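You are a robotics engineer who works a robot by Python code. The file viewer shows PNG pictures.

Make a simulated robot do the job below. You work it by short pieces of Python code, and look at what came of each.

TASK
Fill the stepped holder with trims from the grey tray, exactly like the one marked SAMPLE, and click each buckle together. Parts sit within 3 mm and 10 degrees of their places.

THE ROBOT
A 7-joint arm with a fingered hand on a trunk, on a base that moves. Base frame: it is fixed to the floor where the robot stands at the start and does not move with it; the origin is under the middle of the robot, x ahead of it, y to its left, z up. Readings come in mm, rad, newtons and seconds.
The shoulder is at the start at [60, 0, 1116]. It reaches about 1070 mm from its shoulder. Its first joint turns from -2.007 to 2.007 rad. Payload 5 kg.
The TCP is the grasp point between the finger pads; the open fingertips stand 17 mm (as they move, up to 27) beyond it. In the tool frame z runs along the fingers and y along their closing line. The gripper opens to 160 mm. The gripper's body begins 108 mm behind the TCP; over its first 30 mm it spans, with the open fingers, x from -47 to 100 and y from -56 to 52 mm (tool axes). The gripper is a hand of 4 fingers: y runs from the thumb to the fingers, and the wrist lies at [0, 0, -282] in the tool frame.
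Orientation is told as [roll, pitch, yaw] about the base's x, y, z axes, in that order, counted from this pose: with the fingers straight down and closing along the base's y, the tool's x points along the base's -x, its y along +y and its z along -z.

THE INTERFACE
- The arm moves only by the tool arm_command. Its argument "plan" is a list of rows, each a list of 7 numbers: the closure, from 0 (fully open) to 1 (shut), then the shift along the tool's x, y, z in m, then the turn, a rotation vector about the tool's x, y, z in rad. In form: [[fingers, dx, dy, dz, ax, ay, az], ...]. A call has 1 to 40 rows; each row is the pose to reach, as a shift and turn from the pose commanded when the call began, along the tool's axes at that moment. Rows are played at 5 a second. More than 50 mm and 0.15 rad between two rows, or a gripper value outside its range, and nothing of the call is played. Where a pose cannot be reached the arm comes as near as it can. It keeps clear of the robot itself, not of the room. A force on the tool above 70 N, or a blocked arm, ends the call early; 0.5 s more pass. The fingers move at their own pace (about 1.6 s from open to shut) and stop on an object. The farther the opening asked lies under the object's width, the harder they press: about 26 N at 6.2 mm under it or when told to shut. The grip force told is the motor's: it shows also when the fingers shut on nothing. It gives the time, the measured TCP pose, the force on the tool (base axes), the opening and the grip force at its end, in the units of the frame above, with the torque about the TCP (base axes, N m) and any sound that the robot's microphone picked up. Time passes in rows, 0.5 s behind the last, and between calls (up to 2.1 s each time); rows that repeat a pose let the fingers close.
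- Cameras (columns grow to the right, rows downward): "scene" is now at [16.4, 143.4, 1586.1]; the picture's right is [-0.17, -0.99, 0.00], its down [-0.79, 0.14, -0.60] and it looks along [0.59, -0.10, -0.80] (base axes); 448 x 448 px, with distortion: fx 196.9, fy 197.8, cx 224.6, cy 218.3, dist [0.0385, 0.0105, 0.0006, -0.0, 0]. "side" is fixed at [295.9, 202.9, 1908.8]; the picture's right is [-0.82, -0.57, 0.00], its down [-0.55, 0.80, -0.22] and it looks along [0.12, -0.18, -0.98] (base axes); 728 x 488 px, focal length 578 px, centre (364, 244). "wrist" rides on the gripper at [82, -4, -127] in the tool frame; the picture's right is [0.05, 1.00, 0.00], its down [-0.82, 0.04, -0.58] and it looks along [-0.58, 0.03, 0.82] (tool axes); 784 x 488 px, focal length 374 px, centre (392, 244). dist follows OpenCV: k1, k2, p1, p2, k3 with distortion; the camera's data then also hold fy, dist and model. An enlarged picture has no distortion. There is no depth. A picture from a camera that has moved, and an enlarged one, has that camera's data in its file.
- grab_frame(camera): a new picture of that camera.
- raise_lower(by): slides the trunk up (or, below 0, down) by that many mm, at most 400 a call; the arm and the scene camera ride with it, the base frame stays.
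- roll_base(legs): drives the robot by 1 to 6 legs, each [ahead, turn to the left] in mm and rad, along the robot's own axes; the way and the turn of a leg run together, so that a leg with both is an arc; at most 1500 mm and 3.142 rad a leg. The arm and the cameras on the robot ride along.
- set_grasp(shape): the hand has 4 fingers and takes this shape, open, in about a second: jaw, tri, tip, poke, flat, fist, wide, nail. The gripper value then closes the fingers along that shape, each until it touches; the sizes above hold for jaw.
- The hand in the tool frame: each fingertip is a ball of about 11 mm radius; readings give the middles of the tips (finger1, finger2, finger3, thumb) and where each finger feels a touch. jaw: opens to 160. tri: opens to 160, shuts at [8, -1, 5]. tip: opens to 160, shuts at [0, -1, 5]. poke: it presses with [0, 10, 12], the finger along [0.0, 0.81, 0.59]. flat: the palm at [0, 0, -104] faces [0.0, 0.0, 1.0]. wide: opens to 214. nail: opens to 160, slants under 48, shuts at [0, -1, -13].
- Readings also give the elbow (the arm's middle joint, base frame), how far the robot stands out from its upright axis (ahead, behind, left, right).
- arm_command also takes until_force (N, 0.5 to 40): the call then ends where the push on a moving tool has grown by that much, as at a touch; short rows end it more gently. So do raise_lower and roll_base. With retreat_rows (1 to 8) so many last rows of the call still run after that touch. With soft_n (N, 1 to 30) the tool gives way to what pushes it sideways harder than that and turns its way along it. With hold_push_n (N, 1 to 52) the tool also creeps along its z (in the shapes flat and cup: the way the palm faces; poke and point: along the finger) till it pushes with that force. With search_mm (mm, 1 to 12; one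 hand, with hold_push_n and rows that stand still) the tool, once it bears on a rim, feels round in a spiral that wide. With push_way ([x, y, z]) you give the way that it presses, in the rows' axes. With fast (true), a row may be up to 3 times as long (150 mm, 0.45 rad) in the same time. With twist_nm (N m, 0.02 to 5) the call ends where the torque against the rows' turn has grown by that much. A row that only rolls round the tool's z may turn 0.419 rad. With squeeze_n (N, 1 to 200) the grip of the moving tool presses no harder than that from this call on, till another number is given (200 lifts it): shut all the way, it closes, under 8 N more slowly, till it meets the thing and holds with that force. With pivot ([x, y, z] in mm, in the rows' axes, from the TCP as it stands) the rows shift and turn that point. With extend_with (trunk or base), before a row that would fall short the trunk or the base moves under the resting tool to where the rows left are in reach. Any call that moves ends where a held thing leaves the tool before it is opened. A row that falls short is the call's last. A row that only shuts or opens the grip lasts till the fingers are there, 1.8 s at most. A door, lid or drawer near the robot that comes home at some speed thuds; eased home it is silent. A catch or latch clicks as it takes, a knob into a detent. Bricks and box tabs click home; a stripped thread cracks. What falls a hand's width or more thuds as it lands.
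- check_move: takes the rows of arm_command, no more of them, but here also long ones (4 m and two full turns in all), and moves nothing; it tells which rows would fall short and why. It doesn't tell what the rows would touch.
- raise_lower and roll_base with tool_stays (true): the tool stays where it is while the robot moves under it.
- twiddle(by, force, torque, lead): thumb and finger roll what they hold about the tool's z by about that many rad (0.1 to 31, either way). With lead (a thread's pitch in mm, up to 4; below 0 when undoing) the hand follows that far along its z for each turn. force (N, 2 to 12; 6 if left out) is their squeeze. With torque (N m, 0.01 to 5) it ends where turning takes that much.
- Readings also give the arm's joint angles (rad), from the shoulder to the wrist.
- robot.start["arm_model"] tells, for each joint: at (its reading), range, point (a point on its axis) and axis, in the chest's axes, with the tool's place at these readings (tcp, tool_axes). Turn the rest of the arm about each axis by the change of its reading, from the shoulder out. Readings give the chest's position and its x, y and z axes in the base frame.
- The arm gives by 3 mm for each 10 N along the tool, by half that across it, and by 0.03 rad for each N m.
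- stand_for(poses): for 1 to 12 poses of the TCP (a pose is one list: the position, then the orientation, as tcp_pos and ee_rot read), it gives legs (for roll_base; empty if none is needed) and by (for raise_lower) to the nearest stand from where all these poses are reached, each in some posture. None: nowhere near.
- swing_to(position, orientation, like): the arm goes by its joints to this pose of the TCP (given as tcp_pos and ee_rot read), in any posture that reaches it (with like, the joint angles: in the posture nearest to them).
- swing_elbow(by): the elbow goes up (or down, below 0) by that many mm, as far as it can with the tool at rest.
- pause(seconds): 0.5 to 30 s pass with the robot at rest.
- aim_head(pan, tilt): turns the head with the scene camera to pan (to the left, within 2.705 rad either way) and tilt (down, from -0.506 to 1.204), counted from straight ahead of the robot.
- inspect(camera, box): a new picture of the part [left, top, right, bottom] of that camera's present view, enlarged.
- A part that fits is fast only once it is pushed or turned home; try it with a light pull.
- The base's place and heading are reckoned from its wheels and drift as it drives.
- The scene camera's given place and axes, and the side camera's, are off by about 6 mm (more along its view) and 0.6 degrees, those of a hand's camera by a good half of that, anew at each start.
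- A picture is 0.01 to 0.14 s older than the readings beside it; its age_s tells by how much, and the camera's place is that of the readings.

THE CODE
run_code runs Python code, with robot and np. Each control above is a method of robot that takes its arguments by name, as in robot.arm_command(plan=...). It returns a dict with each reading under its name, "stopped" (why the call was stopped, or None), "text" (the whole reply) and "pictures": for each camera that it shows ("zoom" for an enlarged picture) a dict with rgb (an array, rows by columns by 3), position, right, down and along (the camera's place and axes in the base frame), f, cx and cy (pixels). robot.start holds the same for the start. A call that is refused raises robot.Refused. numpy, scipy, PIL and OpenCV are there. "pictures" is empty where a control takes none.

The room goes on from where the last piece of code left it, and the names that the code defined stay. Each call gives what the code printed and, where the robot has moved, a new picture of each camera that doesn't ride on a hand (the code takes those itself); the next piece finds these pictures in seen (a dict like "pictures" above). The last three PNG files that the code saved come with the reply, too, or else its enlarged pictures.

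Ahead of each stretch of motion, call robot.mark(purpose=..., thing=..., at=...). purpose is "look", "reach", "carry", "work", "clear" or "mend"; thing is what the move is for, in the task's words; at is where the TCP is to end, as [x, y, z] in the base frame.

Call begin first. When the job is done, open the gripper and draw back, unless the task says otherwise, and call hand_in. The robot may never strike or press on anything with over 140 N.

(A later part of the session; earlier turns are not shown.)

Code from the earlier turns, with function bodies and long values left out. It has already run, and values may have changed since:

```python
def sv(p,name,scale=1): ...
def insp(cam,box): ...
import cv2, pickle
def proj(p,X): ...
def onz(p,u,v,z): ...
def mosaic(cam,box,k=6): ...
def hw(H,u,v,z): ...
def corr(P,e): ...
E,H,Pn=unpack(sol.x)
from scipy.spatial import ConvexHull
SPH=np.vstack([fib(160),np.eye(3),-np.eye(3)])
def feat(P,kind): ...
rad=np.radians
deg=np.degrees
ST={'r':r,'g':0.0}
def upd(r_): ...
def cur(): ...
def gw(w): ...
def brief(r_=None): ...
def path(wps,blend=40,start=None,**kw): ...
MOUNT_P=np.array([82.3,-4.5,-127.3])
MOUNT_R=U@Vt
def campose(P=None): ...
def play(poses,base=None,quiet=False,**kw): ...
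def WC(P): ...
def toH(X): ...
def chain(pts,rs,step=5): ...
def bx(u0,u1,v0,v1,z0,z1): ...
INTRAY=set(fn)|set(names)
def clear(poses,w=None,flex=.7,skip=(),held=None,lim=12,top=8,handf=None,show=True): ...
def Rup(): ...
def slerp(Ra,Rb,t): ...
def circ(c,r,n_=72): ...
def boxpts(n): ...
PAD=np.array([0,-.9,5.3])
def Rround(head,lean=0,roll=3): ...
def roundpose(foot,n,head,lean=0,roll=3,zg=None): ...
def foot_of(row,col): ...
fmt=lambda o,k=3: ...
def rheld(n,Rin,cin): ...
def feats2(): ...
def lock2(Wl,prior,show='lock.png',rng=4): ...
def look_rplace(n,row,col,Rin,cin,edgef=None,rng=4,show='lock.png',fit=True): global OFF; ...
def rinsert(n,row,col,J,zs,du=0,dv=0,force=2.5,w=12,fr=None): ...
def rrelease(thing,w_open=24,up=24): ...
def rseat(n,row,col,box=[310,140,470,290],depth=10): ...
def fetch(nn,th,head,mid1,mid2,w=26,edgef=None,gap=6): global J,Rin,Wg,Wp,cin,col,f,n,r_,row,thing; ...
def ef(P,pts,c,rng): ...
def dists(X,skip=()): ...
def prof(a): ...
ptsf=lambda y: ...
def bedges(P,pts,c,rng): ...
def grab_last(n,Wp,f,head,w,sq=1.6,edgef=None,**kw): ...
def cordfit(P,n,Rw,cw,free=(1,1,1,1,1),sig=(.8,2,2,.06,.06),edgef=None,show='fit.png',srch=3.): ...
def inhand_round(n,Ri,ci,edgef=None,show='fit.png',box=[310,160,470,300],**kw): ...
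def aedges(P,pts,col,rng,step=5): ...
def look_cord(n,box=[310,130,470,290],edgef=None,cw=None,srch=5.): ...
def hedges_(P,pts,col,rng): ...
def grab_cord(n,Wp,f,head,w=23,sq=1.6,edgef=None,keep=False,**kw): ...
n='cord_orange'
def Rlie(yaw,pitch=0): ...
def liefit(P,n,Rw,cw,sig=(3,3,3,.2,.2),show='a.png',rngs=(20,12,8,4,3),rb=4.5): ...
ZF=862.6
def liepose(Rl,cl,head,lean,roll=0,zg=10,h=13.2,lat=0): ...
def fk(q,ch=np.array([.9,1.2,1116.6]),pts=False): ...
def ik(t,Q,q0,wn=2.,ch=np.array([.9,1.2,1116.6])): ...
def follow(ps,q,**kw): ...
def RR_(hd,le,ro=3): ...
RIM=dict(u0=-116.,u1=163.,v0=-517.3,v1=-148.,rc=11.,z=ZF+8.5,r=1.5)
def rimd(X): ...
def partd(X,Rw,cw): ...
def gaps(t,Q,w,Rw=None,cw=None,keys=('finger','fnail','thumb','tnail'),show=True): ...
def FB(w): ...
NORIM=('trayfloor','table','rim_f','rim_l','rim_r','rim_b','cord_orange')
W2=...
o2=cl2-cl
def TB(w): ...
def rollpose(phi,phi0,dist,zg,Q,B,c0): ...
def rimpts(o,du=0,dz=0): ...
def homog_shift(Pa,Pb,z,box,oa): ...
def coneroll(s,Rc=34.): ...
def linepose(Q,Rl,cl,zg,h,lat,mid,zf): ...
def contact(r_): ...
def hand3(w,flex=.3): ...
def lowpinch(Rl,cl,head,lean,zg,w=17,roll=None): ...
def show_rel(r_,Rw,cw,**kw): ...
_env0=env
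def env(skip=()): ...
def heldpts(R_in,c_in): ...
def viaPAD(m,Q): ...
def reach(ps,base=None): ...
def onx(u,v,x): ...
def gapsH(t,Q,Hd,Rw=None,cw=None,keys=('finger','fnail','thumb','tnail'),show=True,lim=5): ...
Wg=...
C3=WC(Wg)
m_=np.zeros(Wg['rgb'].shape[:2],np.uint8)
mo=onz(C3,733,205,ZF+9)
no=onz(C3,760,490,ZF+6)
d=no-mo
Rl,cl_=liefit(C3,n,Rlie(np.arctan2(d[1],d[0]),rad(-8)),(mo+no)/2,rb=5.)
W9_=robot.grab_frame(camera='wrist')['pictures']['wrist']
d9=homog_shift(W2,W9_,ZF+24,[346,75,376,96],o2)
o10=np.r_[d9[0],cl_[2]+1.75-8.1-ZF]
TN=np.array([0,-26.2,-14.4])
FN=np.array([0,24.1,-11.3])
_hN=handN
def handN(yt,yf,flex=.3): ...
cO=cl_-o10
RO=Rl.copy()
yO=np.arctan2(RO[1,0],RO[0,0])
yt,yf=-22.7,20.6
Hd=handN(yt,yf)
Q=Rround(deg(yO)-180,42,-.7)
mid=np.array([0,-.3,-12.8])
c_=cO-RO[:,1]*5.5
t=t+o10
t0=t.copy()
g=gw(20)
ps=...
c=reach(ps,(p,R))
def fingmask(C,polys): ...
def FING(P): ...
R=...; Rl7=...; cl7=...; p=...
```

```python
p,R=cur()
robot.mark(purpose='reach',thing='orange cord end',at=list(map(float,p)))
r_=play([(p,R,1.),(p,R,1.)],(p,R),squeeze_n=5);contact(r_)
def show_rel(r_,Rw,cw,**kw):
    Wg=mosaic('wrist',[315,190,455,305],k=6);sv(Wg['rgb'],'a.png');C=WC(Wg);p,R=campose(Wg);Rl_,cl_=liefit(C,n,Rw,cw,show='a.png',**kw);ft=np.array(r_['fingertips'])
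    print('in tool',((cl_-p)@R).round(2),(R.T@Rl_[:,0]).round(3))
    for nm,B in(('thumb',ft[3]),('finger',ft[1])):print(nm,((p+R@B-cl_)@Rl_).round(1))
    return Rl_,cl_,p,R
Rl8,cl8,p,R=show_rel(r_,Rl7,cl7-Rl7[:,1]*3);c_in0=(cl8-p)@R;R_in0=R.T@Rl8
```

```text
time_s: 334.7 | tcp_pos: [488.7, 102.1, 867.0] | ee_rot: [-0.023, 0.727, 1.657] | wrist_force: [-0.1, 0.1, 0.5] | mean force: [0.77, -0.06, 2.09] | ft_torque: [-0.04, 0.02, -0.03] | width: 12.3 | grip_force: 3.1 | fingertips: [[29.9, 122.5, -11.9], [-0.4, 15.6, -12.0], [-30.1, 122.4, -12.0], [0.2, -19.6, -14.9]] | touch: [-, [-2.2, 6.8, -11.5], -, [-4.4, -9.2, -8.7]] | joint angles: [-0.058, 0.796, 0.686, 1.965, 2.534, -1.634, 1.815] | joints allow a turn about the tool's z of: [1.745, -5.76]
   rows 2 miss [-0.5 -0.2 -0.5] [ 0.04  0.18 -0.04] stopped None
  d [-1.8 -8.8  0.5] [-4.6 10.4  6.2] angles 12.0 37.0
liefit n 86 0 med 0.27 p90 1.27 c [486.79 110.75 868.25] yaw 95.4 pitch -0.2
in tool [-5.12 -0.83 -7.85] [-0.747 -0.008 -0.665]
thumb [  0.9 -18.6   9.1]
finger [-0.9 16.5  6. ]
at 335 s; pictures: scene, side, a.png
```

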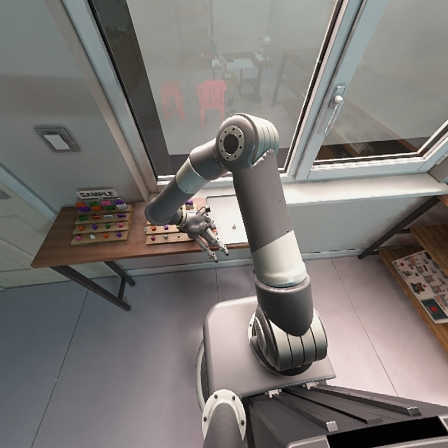

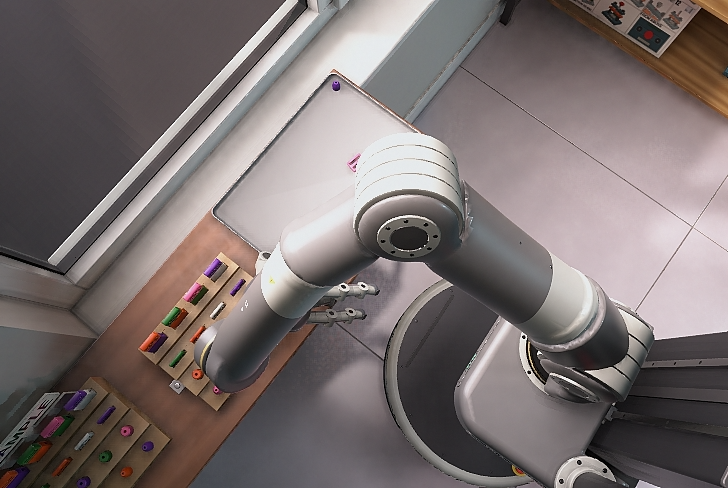

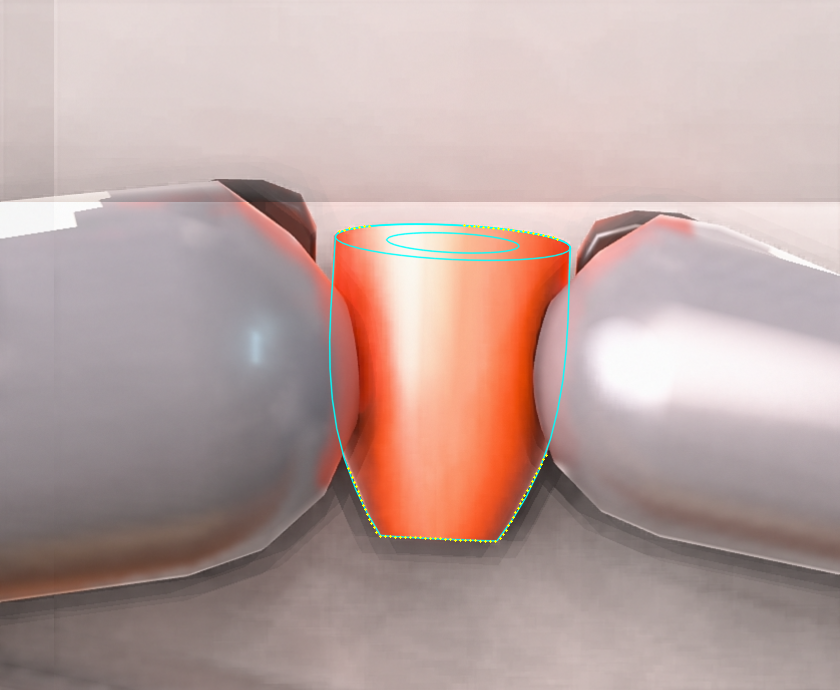

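```python
p,R=cur()
robot.mark(purpose='mend',thing='orange cord end',at=list(map(float,p+[0,0,7])))
r_=play([(p+[0,0,z],R,1.) for z in(.8,2,3.5,5.3,7)],(p,R));contact(r_)
pp,RR=campose();Rl9,cl9,p,R=show_rel(r_,RR@R_in0,pp+RR@c_in0);c_in1=(cl9-p)@R;R_in1=R.T@Rl9;print('slip',((c_in1-c_in0)@R_in0).round(2))
```

```text
time_s: 336.0 | tcp_pos: [488.6, 102.3, 872.4] | ee_rot: [-0.023, 0.727, 1.657] | wrist_force: [0.9, -0.1, -0.2] | ft_torque: [0.0, -0.03, -0.01] | width: 9.6 | grip_force: 2.8 | fingertips: [[30.4, 111.3, -3.7], [-0.4, 15.6, -12.0], [-30.0, 109.4, -4.2], [-0.2, -17.9, -13.8]] | touch: [-, [-2.6, 6.1, -10.0], -, [-3.3, -8.3, -11.5]] | joint angles: [-0.054, 0.782, 0.689, 1.967, 2.545, -1.637, 1.806] | joints allow a turn about the tool's z of: [1.745, -5.76]
   rows 5 miss [-0.1  0.2 -1.6] [0. 0. 0.] stopped None
  d [-2.2 -9.5  2. ] [-3.1  9.6  2.3] angles 17.0 22.0
liefit n 76 0 med 0.25 p90 1.3 c [487.75 110.43 874.43] yaw 96.9 pitch -0.1
in tool [-5.51 -1.31 -7.29] [-0.749  0.018 -0.663]
thumb [  0.  -16.4   8.7]
finger [-0.4 17.   6.6]
slip [-0.07 -0.49 -0.67]
at 336 s; pictures: scene, side, a.png
```

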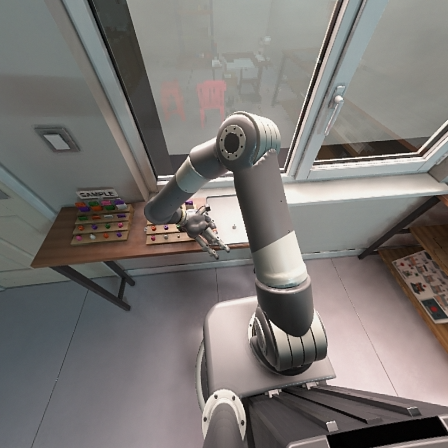

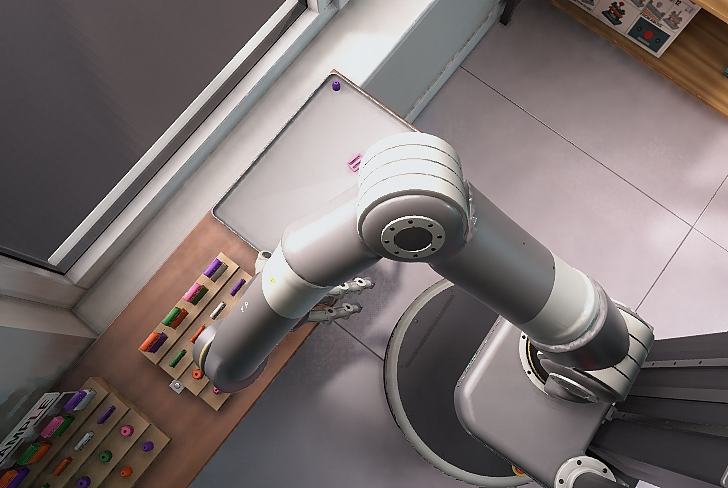

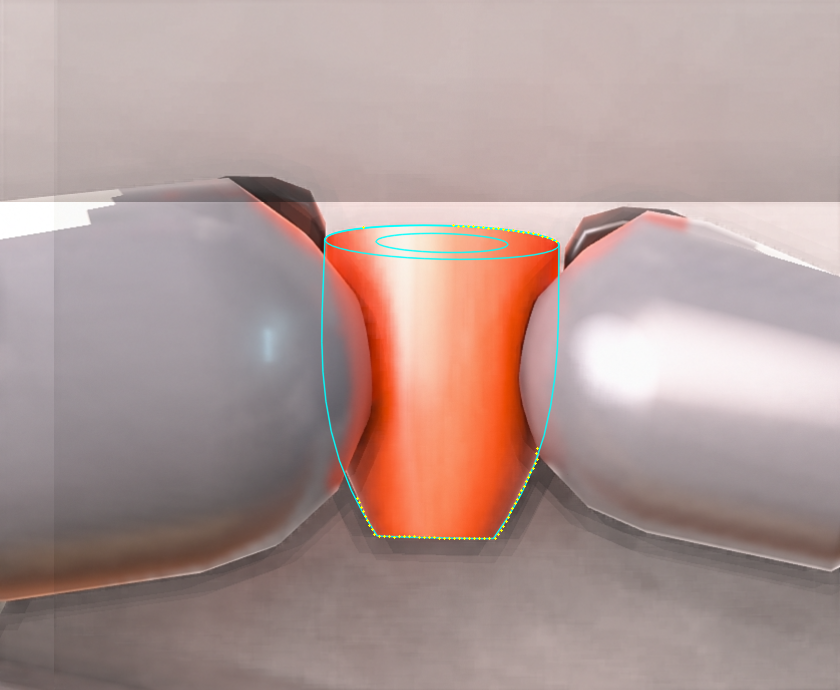

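```python
def env(skip=()):
    O=_env0(skip)
    if 'table' in O:O['table']=bx(-126,168,-535,800,H['zt']-30,H['zt'])
    return O
_hN2=handN
def handN(yt,yf,flex=1.3):
    Hd=_hN2(yt,yf,flex);a=np.linspace(0,2*np.pi,24,endpoint=False)
    for nm,x_ in(('idle+',30),('idle-',-30)):
        J_=[(x_,33,-105),(x_,73-2*flex,-66+2*flex),(x_,102.6-6*flex,-35.4+4.5*flex),(x_,124.5-12*flex,-14+9*flex)]
        Hd[nm]=np.vstack([chain(J_,[14,13,11.5,11.5])]+[np.c_[np.full(24,x_+s*hl),j[1]+r*np.cos(a),j[2]+r*np.sin(a),np.full(24,.3)] for s in(-1,1) for j,r,hl in((J_[1],12,12),(J_[2],10.2,10.3))])
    return Hd
Hd=handN(-17.9,15.3);NPm=np.array([0,-1.3,-13.]);KEYS=('finger','fnail','thumb','tnail','idle-','idle+','camera','palm');SK=[k for k in NORIM if k!='table']
def standpose(u0,v0,hd,le,ro):
    Q=Rround(hd,le,ro);low=min((Hd[k_][:,:3]@Q[2]-Hd[k_][:,3]).min() for k_ in('finger','fnail','thumb','tnail'));t=hw(H,u0,v0,0)-Q@c_in1;t[2]=ZF-low;return t,Q
for u0 in(-52,-58,-64):
  for hd in(-84,-94):
    for le,ro in((-46,0),(-42,1.5)):
        t,Q=standpose(u0,-197,hd,le,ro);drop=((boxpts(n)@R_in1.T+c_in1)@Q[2]).min()+t[2]-ZF+1.3
        o_=gapsH(t,Q,Hd,keys=KEYS,show=False);oo=clear([(t,Q,1)],handf=lambda w,f:Hd,skip=SK,show=False)
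        print(u0,hd,le,ro,'tilt',deg(np.arccos((Q@R_in1[:,0])[2])).round(1),'drop',drop.round(1),{'/'.join(k):round(float(v),1) for k,v in o_.items() if v<6 and not(k[1]=='floor' and k[0] in KEYS[:4])},[('/'.join(k),round(float(v[0]),1)) for k,v in oo if not(k[1]=='table' and k[0] in KEYS[:4])])
```

```text
-52 -84 -46 0 tilt 2.7 drop 4.6 {'idle+/rim': -1.8} [('idle+/table', 1.7)]
-52 -84 -42 1.5 tilt 6.5 drop 4.3 {'idle+/rim': 2.8} [('idle+/table', 3.8)]
-52 -94 -46 0 tilt 2.7 drop 4.6 {'idle+/rim': 1.7} [('idle+/table', 7.6)]
-52 -94 -42 1.5 tilt 6.5 drop 4.3 {} [('idle+/table', 11.9)]
-58 -84 -46 0 tilt 2.7 drop 4.6 {'idle+/rim': -0.6} [('idle+/table', 5.2)]
-58 -84 -42 1.5 tilt 6.5 drop 4.3 {'idle+/rim': 5.9} [('idle+/table', 9.5)]
-58 -94 -46 0 tilt 2.7 drop 4.6 {'finger/rim': 4.0, 'idle+/rim': 5.4} [('idle+/table', 11.6)]
-58 -94 -42 1.5 tilt 6.5 drop 4.3 {'finger/rim': 4.5} []
-64 -84 -46 0 tilt 2.7 drop 4.6 {'finger/rim': 1.9, 'idle+/rim': 1.6} [('idle+/table', 8.8)]
-64 -84 -42 1.5 tilt 6.5 drop 4.3 {'finger/rim': 2.5} []
-64 -94 -46 0 tilt 2.7 drop 4.6 {'finger/rim': -1.8} []
-64 -94 -42 1.5 tilt 6.5 drop 4.3 {'finger/rim': -0.9} []
at 336 s; pictures: none, as the robot has not moved
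```

```python
tS,QS=standpose(-53,-195,-94.5,-44,1);tS=tS+o10+[0,0,.3];mS=tS+QS@NPm;p,R=campose();pm=p+R@NPm;print(pm,mS)
def via(m,Q):return (m-Q@NPm,Q)
ps=path([via(pm+(mS-pm)*[.25,.25,0]+[0,0,4],Rround(-87.5,20,0)),via(pm+(mS-pm)*[.6,.6,0]+[0,0,5],Rround(-91,-10,.5)),via(mS+[0,0,6.5],QS)],start=(p,R,1.),blend=60,vmax=26,v0=6,v1=5,acc=5)
c=reach(ps,(p,R));print(len(ps),c)
oo=clear([(a_-o10,b_,g_) for a_,b_,g_ in ps],handf=lambda w,f:Hd,skip=SK)
print('min gaps',sorted([(round(float(v),1),k,i) for i,(a_,b_,_) in enumerate(ps) for k,v in gapsH(a_-o10,b_,Hd,keys=KEYS,show=False).items()])[:6])
b=follow(ps,np.array(ST['r']['joint angles']));print(b[-1][0].round(2),[fk(q,pts=True)[2][3].round() for q,_ in b[::6]])
```

```text
[487.636 110.086 882.359] [480.894  87.121 876.957]
22 every row is in reach
  clear: thumb/table 8.7@21, fnail/table 9.0@0, tnail/table 9.1@0, finger/table 9.9@0
min gaps [(6.8, ('thumb', 'floor'), 21), (7.1, ('fnail', 'floor'), 0), (7.2, ('thumb', 'floor'), 20), (7.2, ('tnail', 'floor'), 0), (7.5, ('fnail', 'floor'), 1), (7.7, ('tnail', 'floor'), 1)]
[ 1.31  1.29  1.32  2.21  2.59 -0.81  0.7 ] [array([ 351.,   34., 1374.]), array([ 315.,  -67., 1403.]), array([ 270., -199., 1376.]), array([ 213., -329., 1254.])]
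at 336 s; pictures: scene, side
```

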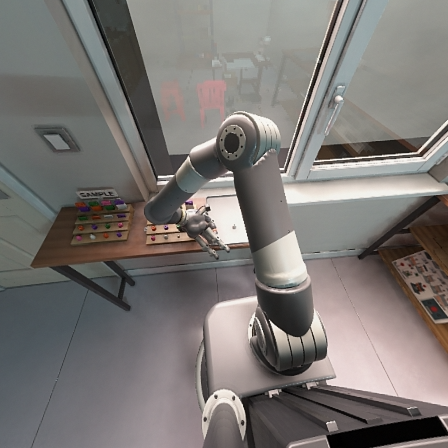

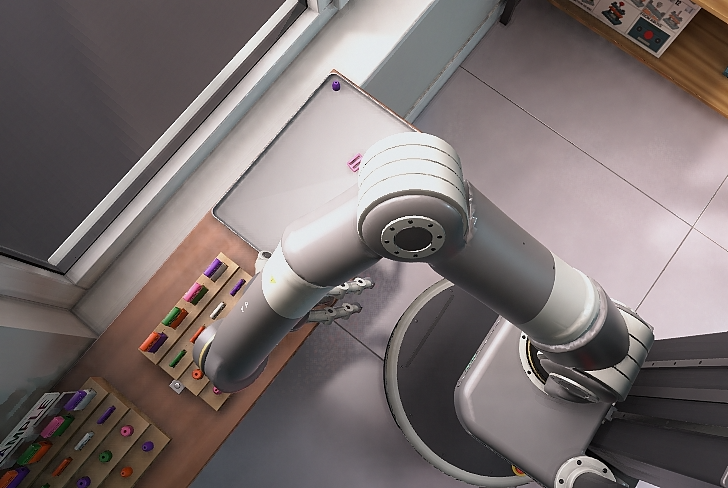

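```python
robot.mark(purpose='mend',thing='orange cord end',at=list(map(float,tS)));r_=play(ps,(p,R));contact(r_)
W7_=robot.grab_frame(camera='wrist')['pictures']['wrist'];sv(W7_['rgb'],'b.png')
if not r_['stopped']:
    pp,RR=campose();Rl9,cl9,p,R=show_rel(r_,RR@R_in1,pp+RR@c_in1);c_in2=(cl9-p)@R;R_in2=R.T@Rl9;print('slip',((c_in2-c_in1)@R_in1).round(2),'axis',Rl9[:,0].round(3))
```

```text
time_s: 340.7 | tcp_pos: [481.8, 96.9, 876.6] | ee_rot: [0.026, -0.761, 1.473] | wrist_force: [-0.9, 0.7, 0.4] | ft_torque: [0.01, -0.01, 0.01] | width: 9.6 | grip_force: 2.7 | fingertips: [[30.4, 111.3, -3.7], [0.1, 13.7, -12.1], [-30.0, 109.4, -4.2], [-0.2, -17.9, -13.8]] | touch: [-, [-1.9, 6.0, -10.8], -, [-3.6, -8.0, -10.9]] | joint angles: [1.302, 1.318, 1.34, 2.204, 2.553, -0.833, 0.754] | joints allow a turn about the tool's z of: [2.443, -2.443]
   rows 22 miss [1.66 0.66 2.47] [-0.38  0.11 -0.07] stopped None
  d [-2.  -7.7  1.3] [-3.4  9.9  2.9] angles 17.0 24.0
liefit n 60 0 med 0.22 p90 0.77 c [481.46  96.11 885.26] yaw 86.3 pitch 84.7
in tool [-5.59 -1.25 -6.98] [-0.752  0.021 -0.659]
thumb [  0.1 -16.5   9. ]
finger [-0.6 15.1  7.3]
slip [-0.14  0.06 -0.29] axis [0.006 0.092 0.996]
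at 341 s; pictures: scene, side, b.png, a.png
```

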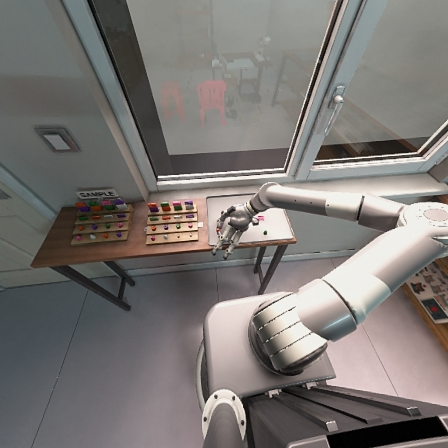

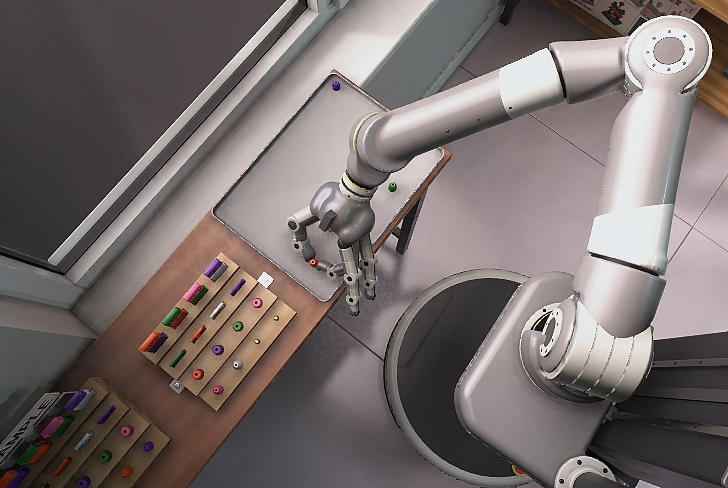

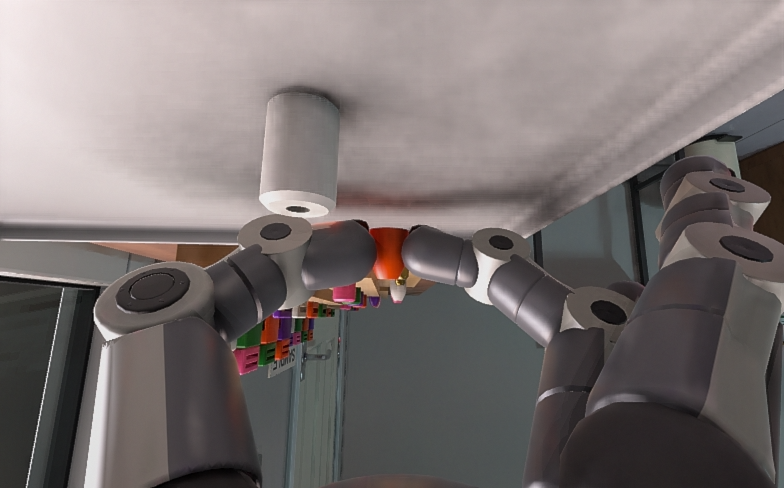

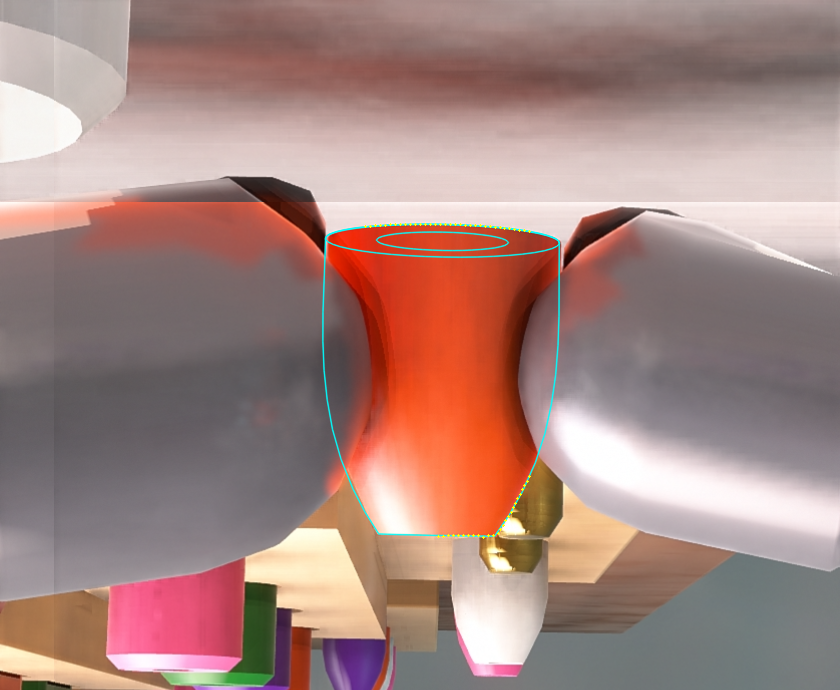

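```python
p,R=campose();print(p,tS)
ps=[(p-[0,0,z],R,1.) for z in(2.5,5,6.5,7.5,8.5,9.5,10.5)]
robot.mark(purpose='mend',thing='orange cord end',at=list(map(float,p-[0,0,8.5])));r_=play(ps,(p,R),until_force=2);contact(r_)
pp,RR=campose();Rl9,cl9,p,R=show_rel(r_,RR@R_in2,pp+RR@c_in2)
```

```text
[480.096  96.966 876.372] [480.144  96.239 867.63 ]
time_s: 342.5 | tcp_pos: [480.1, 98.0, 868.5] | ee_rot: [0.025, -0.76, 1.473] | wrist_force: [0.2, -0.3, 0.3] | ft_torque: [0.0, 0.0, -0.01] | width: 9.7 | grip_force: 3.4 | fingertips: [[30.4, 111.3, -3.7], [0.1, 13.7, -12.1], [-30.0, 109.4, -4.2], [-0.2, -17.9, -13.8]] | touch: [-, [-1.8, 5.2, -9.1], -, [-0.3, -8.0, -8.1]] | joint angles: [1.299, 1.325, 1.323, 2.204, 2.536, -0.82, 0.749] | joints allow a turn about the tool's z of: [2.618, -2.443] | stopped in row 6: the force on the tool changed by as much as was asked; the commanded pose now lies on the row's line, as far along as the tool got
   rows 7 miss [0.   1.03 2.63] [ 0.06 -0.1  -0.07] stopped stopped in row 6: the force on the tool changed by as much as was asked; the commanded pose now lies on the row's line, as far along as the tool got
  d [-1.9 -8.5  3. ] [-0.1  9.9  5.7] angles 23.0 30.0
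liefit n 61 0 med 0.19 p90 1.04 c [481.53  95.66 877.77] yaw 93.2 pitch 84.5
in tool [-5.44 -1.25 -7.45] [-0.754  0.034 -0.656]
thumb [ -0.3 -16.5   8.5]
finger [-0.6 15.1  6.9]
at 343 s; pictures: scene, side, a.png
```

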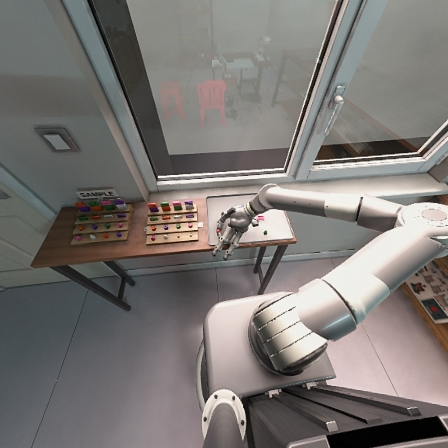

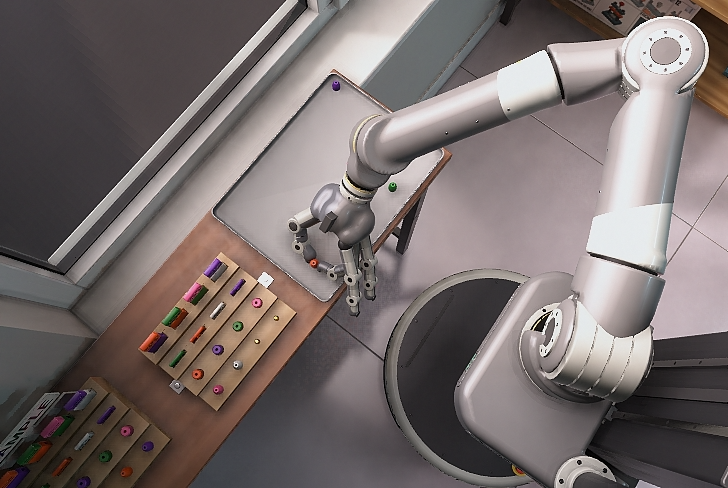

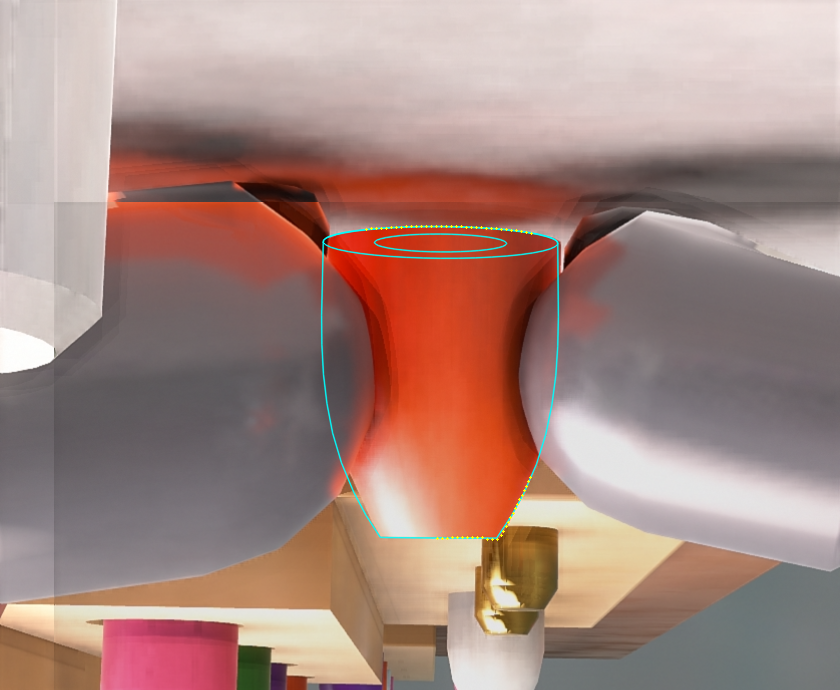

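```python
p,R=cur();robot.mark(purpose='clear',thing='orange cord end',at=list(map(float,p+[0,0,1.5])))
r_=play([(p,R,gw(25)),(p+[0,0,1.5],R,gw(25))],(p,R))
Wg=mosaic('wrist',[315,170,455,305],k=6);sv(Wg['rgb'],'a.png')
z=insp('side',[265,215,365,315]);sv(z['rgb'],'c.png')
```

```text
time_s: 344.2 | tcp_pos: [480.7, 96.6, 868.7] | ee_rot: [0.025, -0.76, 1.473] | wrist_force: [0.7, -0.2, 0.7] | ft_torque: [-0.03, 0.01, 0.0] | width: 26.4 | grip_force: 0.0 | fingertips: [[29.7, 123.8, -14.3], [-0.3, 22.6, -11.6], [-30.0, 125.1, -15.2], [-0.9, -28.2, -13.5]] | joint angles: [1.3, 1.323, 1.325, 2.204, 2.538, -0.822, 0.749] | joints allow a turn about the tool's z of: [2.618, -2.443]
   rows 2 miss [ 0.6 -1.4 -1.3] [0. 0. 0.] stopped None
at 344 s; pictures: scene, side, a.png, c.png
```

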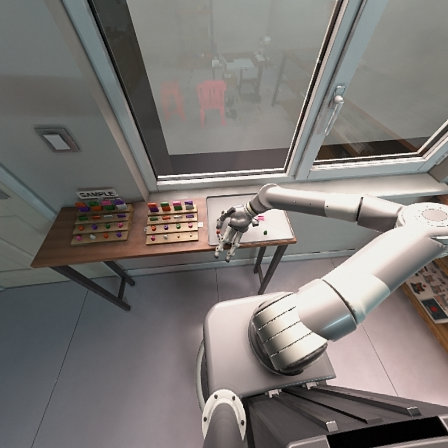

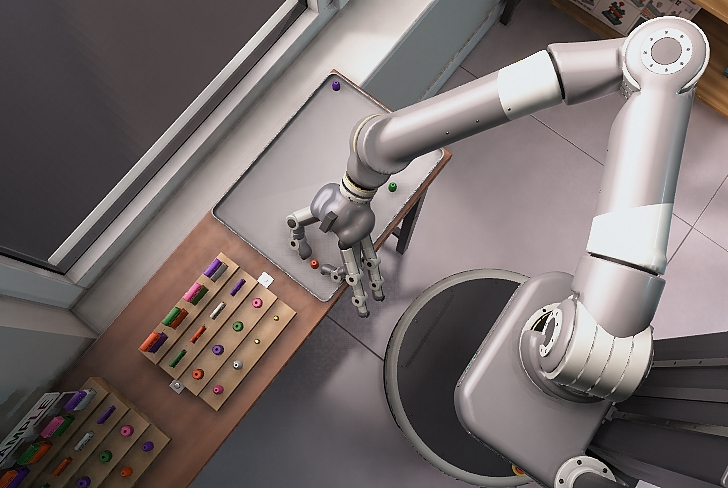

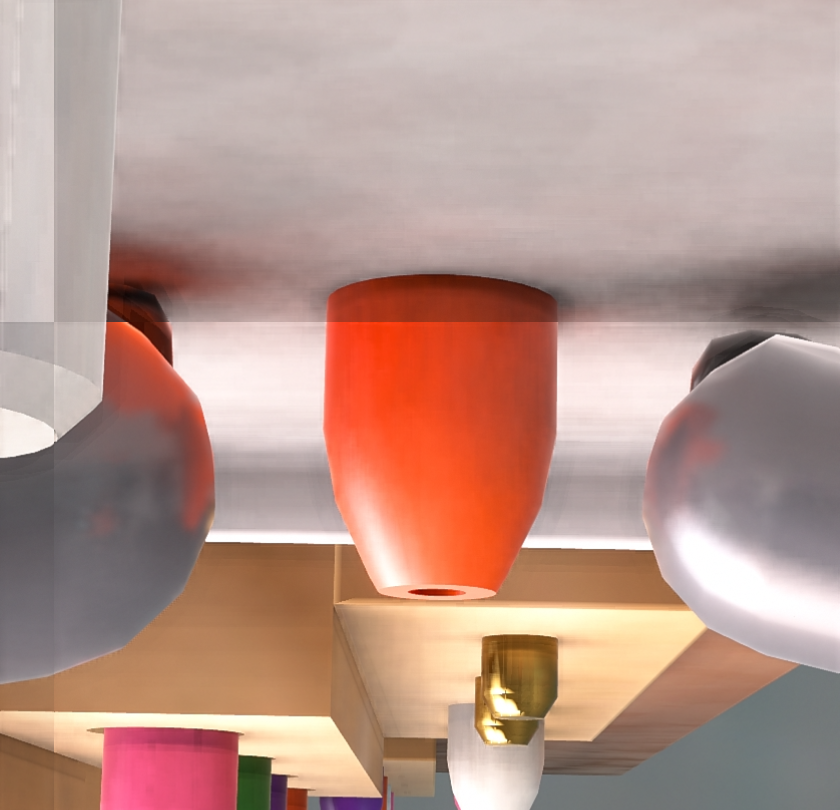

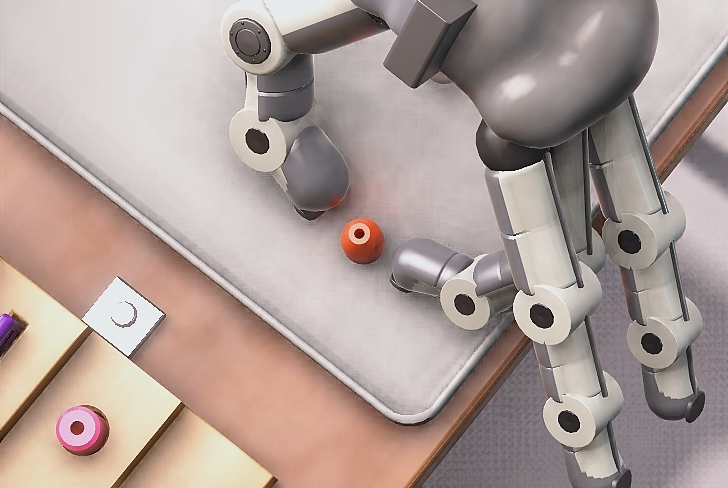

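```python
Cg=WC(Wg);Rl,cl_=liefit(Cg,n,Rup(),cl9-[0,0,5],show=None,rb=8.)
zs_=corr(z,E['S']);top=onz(zs_,359.5,233.5,ZF+20+1.5);print('side',toH(top),'wrist',toH(cl_-o10))
Pn[n]=np.r_[(cl_-o10)[:2],883.9];INTRAY.add(n)
HEAD=-20;tF,QF=roundpose(np.r_[cl_[:2],ZF+.3],n,HEAD,roll=2,zg=15.2);p,R=campose();pm=p+R@NPm;Hd=handN(-28.2,22.6,.1)
ps=path([via(pm+[0,0,24],Rround(-93,-38,1)),(tF+[0,0,46],QF)],start=(p,R,ST['g']),blend=40,vmax=44,v0=10,v1=8)
c=reach(ps,(p,R));print(len(ps),c)
oo=clear([(a_-o10,b_,g_) for a_,b_,g_ in ps],handf=lambda w,f:Hd,skip=[k for k in SK if k!='cord_orange'])
clear(ps[-1:],w=160,flex=.7,lim=25)
print('min gaps',sorted([(round(float(v),1),k,i) for i,(a_,b_,_) in enumerate(ps) for k,v in gapsH(a_-o10,b_,Hd,keys=KEYS,show=False).items()])[:4])
```

```text
liefit n 167 0 med 0.35 p90 1.58 c [481.56  96.69 873.98] yaw 89.1 pitch 89.3
side [[ -53.524 -195.312  884.1  ]] wrist [[ -53.062 -193.342  874.143]]
13 every row is in reach
  clear: finger/cord_orange 11.1@0, fnail/cord_orange 11.2@0, tnail/cord_orange 11.3@0
  clear: nails/bar_pink 13.1@0, thumb/bar_pink 15.1@0, nails/step3 20.8@0, nails/step2 21.7@0, thumb/step3 23.2@0, thumb/step2 24.5@0
min gaps [(13.4, ('finger', 'rim'), 0), (15.8, ('thumb', 'floor'), 0), (16.4, ('tnail', 'floor'), 0), (17.3, ('fnail', 'floor'), 0)]
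at 344 s; pictures: scene, side
```

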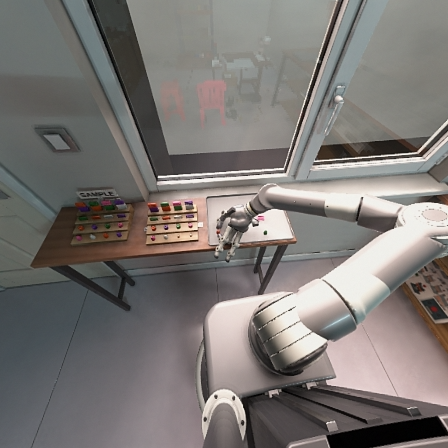

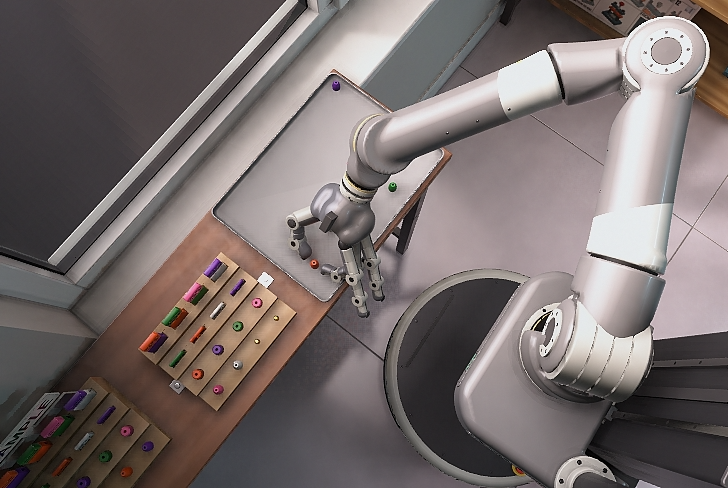

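```python
robot.mark(purpose='reach',thing='orange cord end',at=list(map(float,tF)));r_=play(ps,(p,R))
if not r_['stopped']:
    r_=upd(robot.set_grasp(shape='tip'));ST['g']=0.;brief(r_)
    p,R=campose();g=gw(22);t=tF+[0,0,11]
    r_=play([(p+(t-p)*a_,slerp(R,QF,a_),g_) for a_,g_ in[(.03,.25),(.1,.5),(.22,.72),(.4,g),(.6,g),(.8,g),(.94,g),(1,g)]],(p,R),squeeze_n=200)
    Wp,f=look_cord(n,cw=np.r_[cl_[:2],ZF+9.3],srch=5)
```

```text
time_s: 347.2 | tcp_pos: [482.2, 96.2, 928.8] | ee_rot: [0.027, 0.001, 2.798] | wrist_force: [1.3, 0.1, -0.2] | ft_torque: [-0.01, 0.0, 0.02] | width: 24.9 | grip_force: 0.0 | fingertips: [[29.7, 123.8, -14.3], [-0.3, 22.6, -11.6], [-30.0, 125.1, -15.2], [-0.9, -24.5, -14.0]] | joint angles: [0.88, 1.007, 1.513, 2.129, 2.477, -1.508, 0.368] | joints allow a turn about the tool's z of: [3.142, -4.363]
   rows 13 miss [ 0.88  0.19 -0.63] [ 0.41 -0.21  0.31] stopped None
time_s: 348.1 | tcp_pos: [482.4, 96.2, 928.7] | ee_rot: [0.029, -0.001, 2.795] | wrist_force: [-0.1, 0.1, -0.1] | ft_torque: [0.0, 0.0, 0.01] | width: 158.5 | grip_force: 0.1 | fingertips: [[29.7, 123.8, -14.3], [-0.3, 86.6, 7.8], [-30.0, 125.1, -15.2], [-0.1, -89.6, 4.8]] | joint angles: [0.88, 1.007, 1.511, 2.129, 2.477, -1.506, 0.368]
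time_s: 350.2 | tcp_pos: [482.9, 96.4, 894.5] | ee_rot: [0.038, 0.001, 2.795] | wrist_force: [0.1, -0.5, -0.6] | ft_torque: [0.01, -0.01, 0.02] | width: 42.4 | grip_force: 0.1 | fingertips: [[29.7, 123.8, -14.3], [0.1, 24.2, 5.9], [-30.0, 125.1, -15.2], [0.5, -41.9, 4.0]] | joint angles: [0.84, 1.056, 1.445, 2.142, 2.388, -1.475, 0.4] | joints allow a turn about the tool's z of: [3.316, -4.363]
   rows 8 miss [1.58 0.39 0.07] [-0.19  0.01  0.14] stopped None
cordfit n 151 78 med 0.48 p90 1.49 start -2.45 3.25 shift [-0.08 -0.06  0.14] []
  foot [478.02  94.39 861.82] from map [-3.82 -0.06 -2.73]
at 351 s; pictures: scene, side, a.png
```

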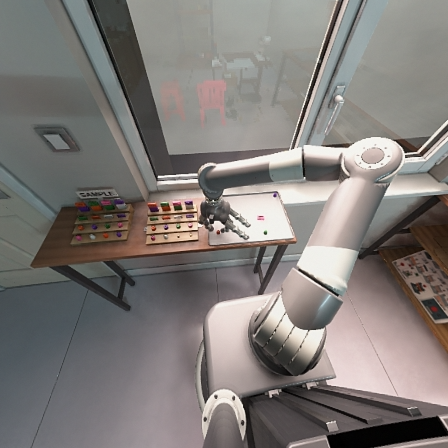

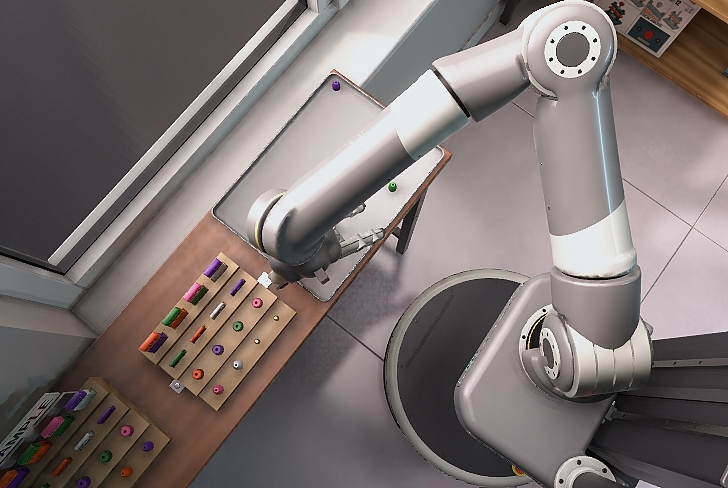

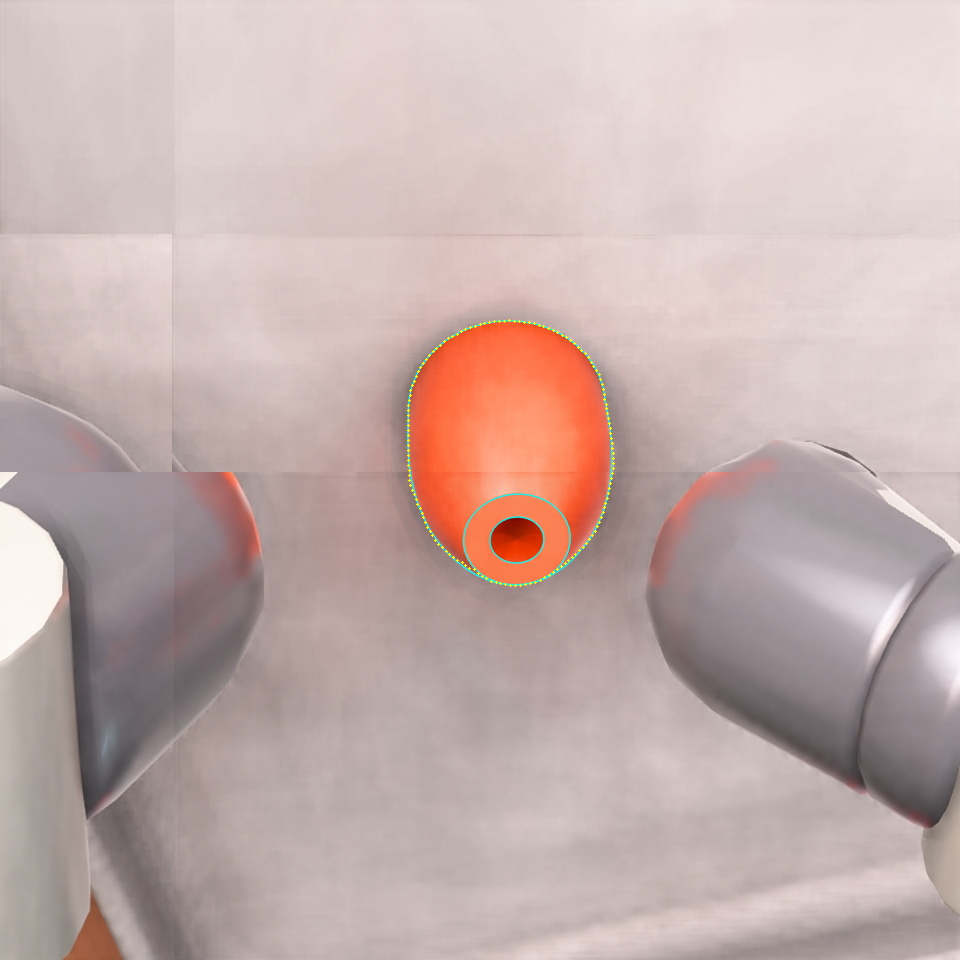

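```python
def unbias(P,c,d=1.7):
    v=WC(P)['position']-c;return c+v/np.linalg.norm(v)*d
Wp,f=look_cord(n,cw=f+[0,0,10],srch=1.5);fr=unbias(Wp,f+[0,0,10])-[0,0,10];print(fr)
p,R=campose(Wp);t,Rt=roundpose(fr,n,HEAD,roll=1.2,zg=14.4);g=ST['g'];print(p,t)
ps=[(p+(t-p)*[a,a,b],slerp(R,Rt,a),g) for a,b in[(.6,.15),(1,.4),(1,.65),(1,.83),(1,.94),(1,1.02),(1,1.1)]]
robot.mark(purpose='reach',thing='orange cord end',at=list(map(float,t)));r_=play(ps,(p,R),until_force=1.8)
Wp,f=look_cord(n,cw=f+[0,0,10],srch=3);p,R=campose(Wp);fr=unbias(Wp,f+[0,0,10])-[0,0,10];print('axis at pad height, in tool',((fr+[0,0,(p+R@PAD)[2]-fr[2]]-p)@R).round(2),'zg',((p+R@PAD)[2]-fr[2]).round(2))
```

```text
cordfit n 151 77 med 0.49 p90 1.45 start -0.0 -0.0 shift [ 0.14 -0.1  -0.12] []
  foot [478.13  94.29 861.96] from map [-3.7  -0.17 -2.59]
[478.964  94.093 863.428]
[479.778  96.09  894.357] [478.694  93.352 883.145]
time_s: 352.8 | tcp_pos: [481.4, 94.9, 882.4] | ee_rot: [0.017, -0.005, 2.793] | wrist_force: [-0.3, 0.2, 1.3] | ft_torque: [0.01, 0.01, 0.01] | width: 23.4 | grip_force: 0.1 | fingertips: [[30.0, 124.8, -14.8], [-0.3, 20.9, 5.8], [-30.0, 125.1, -15.2], [-0.2, -24.5, 3.8]] | touch: [-, -, -, [6.5, -25.7, 19.4]] | joint angles: [0.86, 1.082, 1.435, 2.159, 2.344, -1.442, 0.387] | joints allow a turn about the tool's z of: [3.316, -4.014] | stopped in row 7: the force on the tool changed by as much as was asked; the commanded pose now lies on the row's line, as far along as the tool got
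   rows 7 miss [2.71 1.55 0.38] [0.31 0.19 0.03] stopped stopped in row 7: the force on the tool changed by as much as was asked; the commanded pose now lies on the row's line, as far along as the tool got
cordfit n 161 79 med 0.5 p90 1.34 start 2.1 -1.65 shift [ 0.51 -0.13 -0.29] []
  foot [480.19  96.13 862.47] from map [-1.64  1.68 -2.08]
axis at pad height, in tool [ 0.17 -2.74  5.27] zg 13.77
at 353 s; pictures: scene, side, a.png
```

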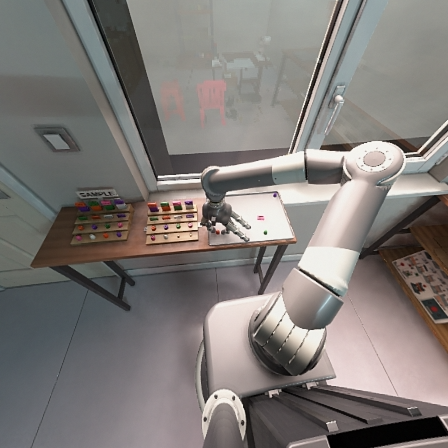

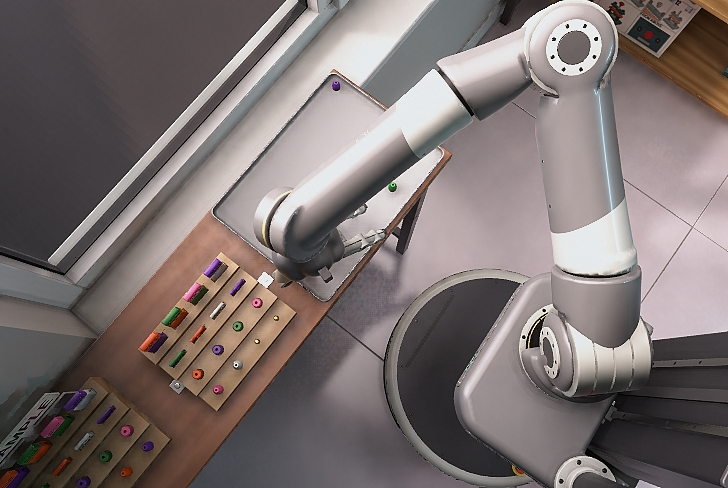

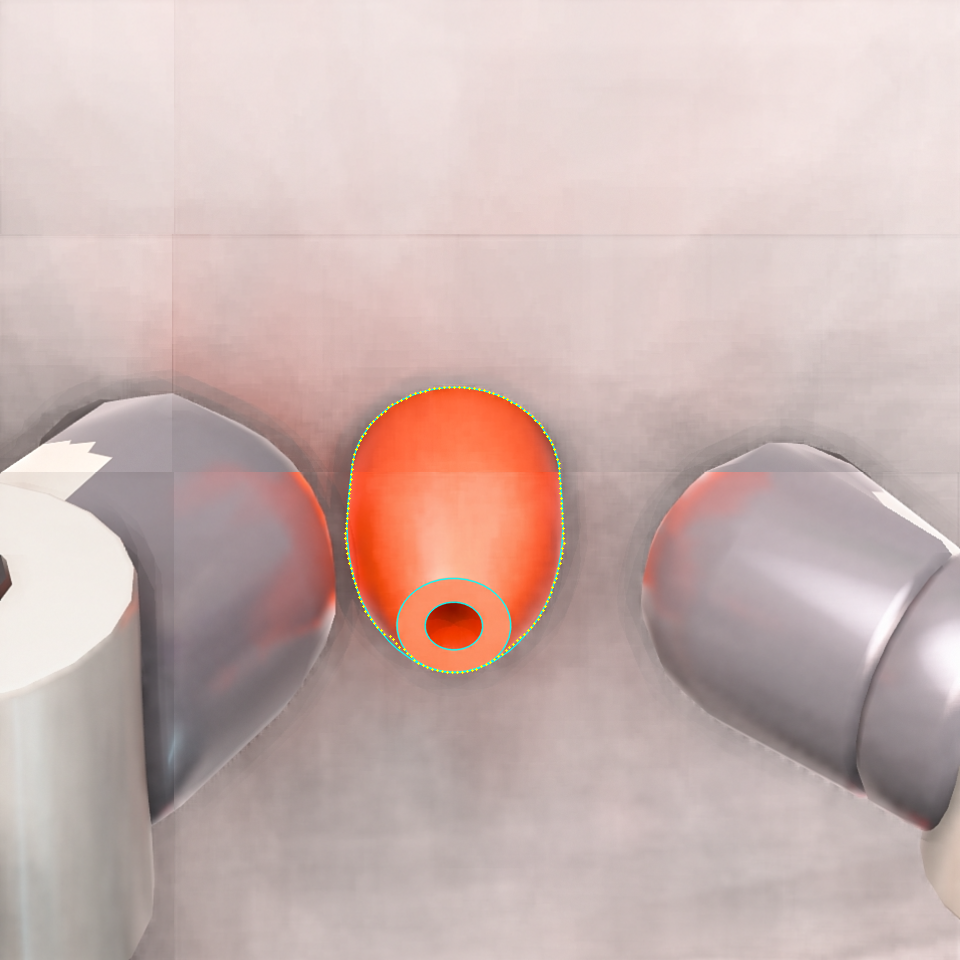

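```python
p,R=cur()
r_=play([(p,R,1.)],(p,R),squeeze_n=2.0);contact(r_)
pp,RR=campose();Ri,ci=RR.T@Rup(),(f+[0,0,10]-pp)@RR
Rin,cin,Wg=inhand_round(n,Ri,ci,show='g.png');print(cin.round(2),Rin[:,0].round(3))
tc=r_.get('touch')
if tc and tc[1] and tc[3] and 8<r_['width']<14:
    robot.mark(purpose='carry',thing='orange cord end',at=list(map(float,foot_of(4,2)+[0,0,21])))
    p,R=cur();r_=play([(p+[0,0,z],R,1.) for z in(1.2,3.5,6.5)],(p,R));contact(r_)
    Rin2,cin2,Wg=inhand_round(n,Rin,cin,show='g.png');print(cin2.round(2),Rin2[:,0].round(3),'slip',(cin2-cin).round(2))
```

```text
time_s: 354.1 | tcp_pos: [481.4, 94.7, 882.2] | ee_rot: [0.017, -0.005, 2.793] | wrist_force: [-0.8, 0.2, -0.4] | mean force: [-0.05, 0.19, 0.76] | ft_torque: [-0.01, -0.01, 0.01] | width: 13.7 | grip_force: 2.2 | fingertips: [[30.3, 118.1, -8.6], [0.2, 16.6, 6.2], [-30.0, 117.8, -8.9], [-0.4, -18.4, 4.6]] | touch: [-, [0.8, 8.1, 8.0], -, [-0.3, -8.4, 9.5]] | joint angles: [0.86, 1.082, 1.435, 2.159, 2.346, -1.443, 0.387] | joints allow a turn about the tool's z of: [3.316, -4.014]
   rows 1 miss [ 0.  -0.2 -0.2] [0. 0. 0.] stopped None
  d [ 0.6 -8.5  1.8] [ 0.1 10.   4.9] angles 13.0 26.0
cordfit n 98 79 med 0.52 p90 1.13 start -3.0 0.9 shift [-0.05 -0.01  0.03] [-0.1 -0.3]
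[-0.88  0.15 10.48] [-0.004  0.022 -1.   ]
time_s: 355.0 | tcp_pos: [480.8, 93.7, 890.1] | ee_rot: [0.017, -0.005, 2.793] | wrist_force: [-0.2, 0.3, 0.0] | ft_torque: [-0.01, 0.0, 0.0] | width: 12.2 | grip_force: 2.3 | fingertips: [[30.7, 116.7, -8.5], [0.2, 16.6, 6.2], [-30.7, 116.4, -8.1], [-0.4, -18.4, 4.6]] | touch: [-, [1.1, 8.1, 9.5], -, [-0.3, -7.0, 7.5]] | joint angles: [0.866, 1.07, 1.445, 2.157, 2.363, -1.449, 0.382] | joints allow a turn about the tool's z of: [3.316, -4.189]
   rows 3 miss [-0.6 -1.   1.4] [0. 0. 0.] stopped None
  d [ 0.9 -8.5  3.3] [ 0.1 11.4  2.9] angles 22.0 14.0
cordfit n 98 79 med 0.51 p90 1.76 start 0.15 -0.3 shift [-0.2   0.06  0.09] [0.4 1.3]
[-0.75  0.13 10.68] [-0.004 -0.002 -1.   ] slip [ 0.13 -0.03  0.2 ]
at 355 s; pictures: scene, side, g.png
```

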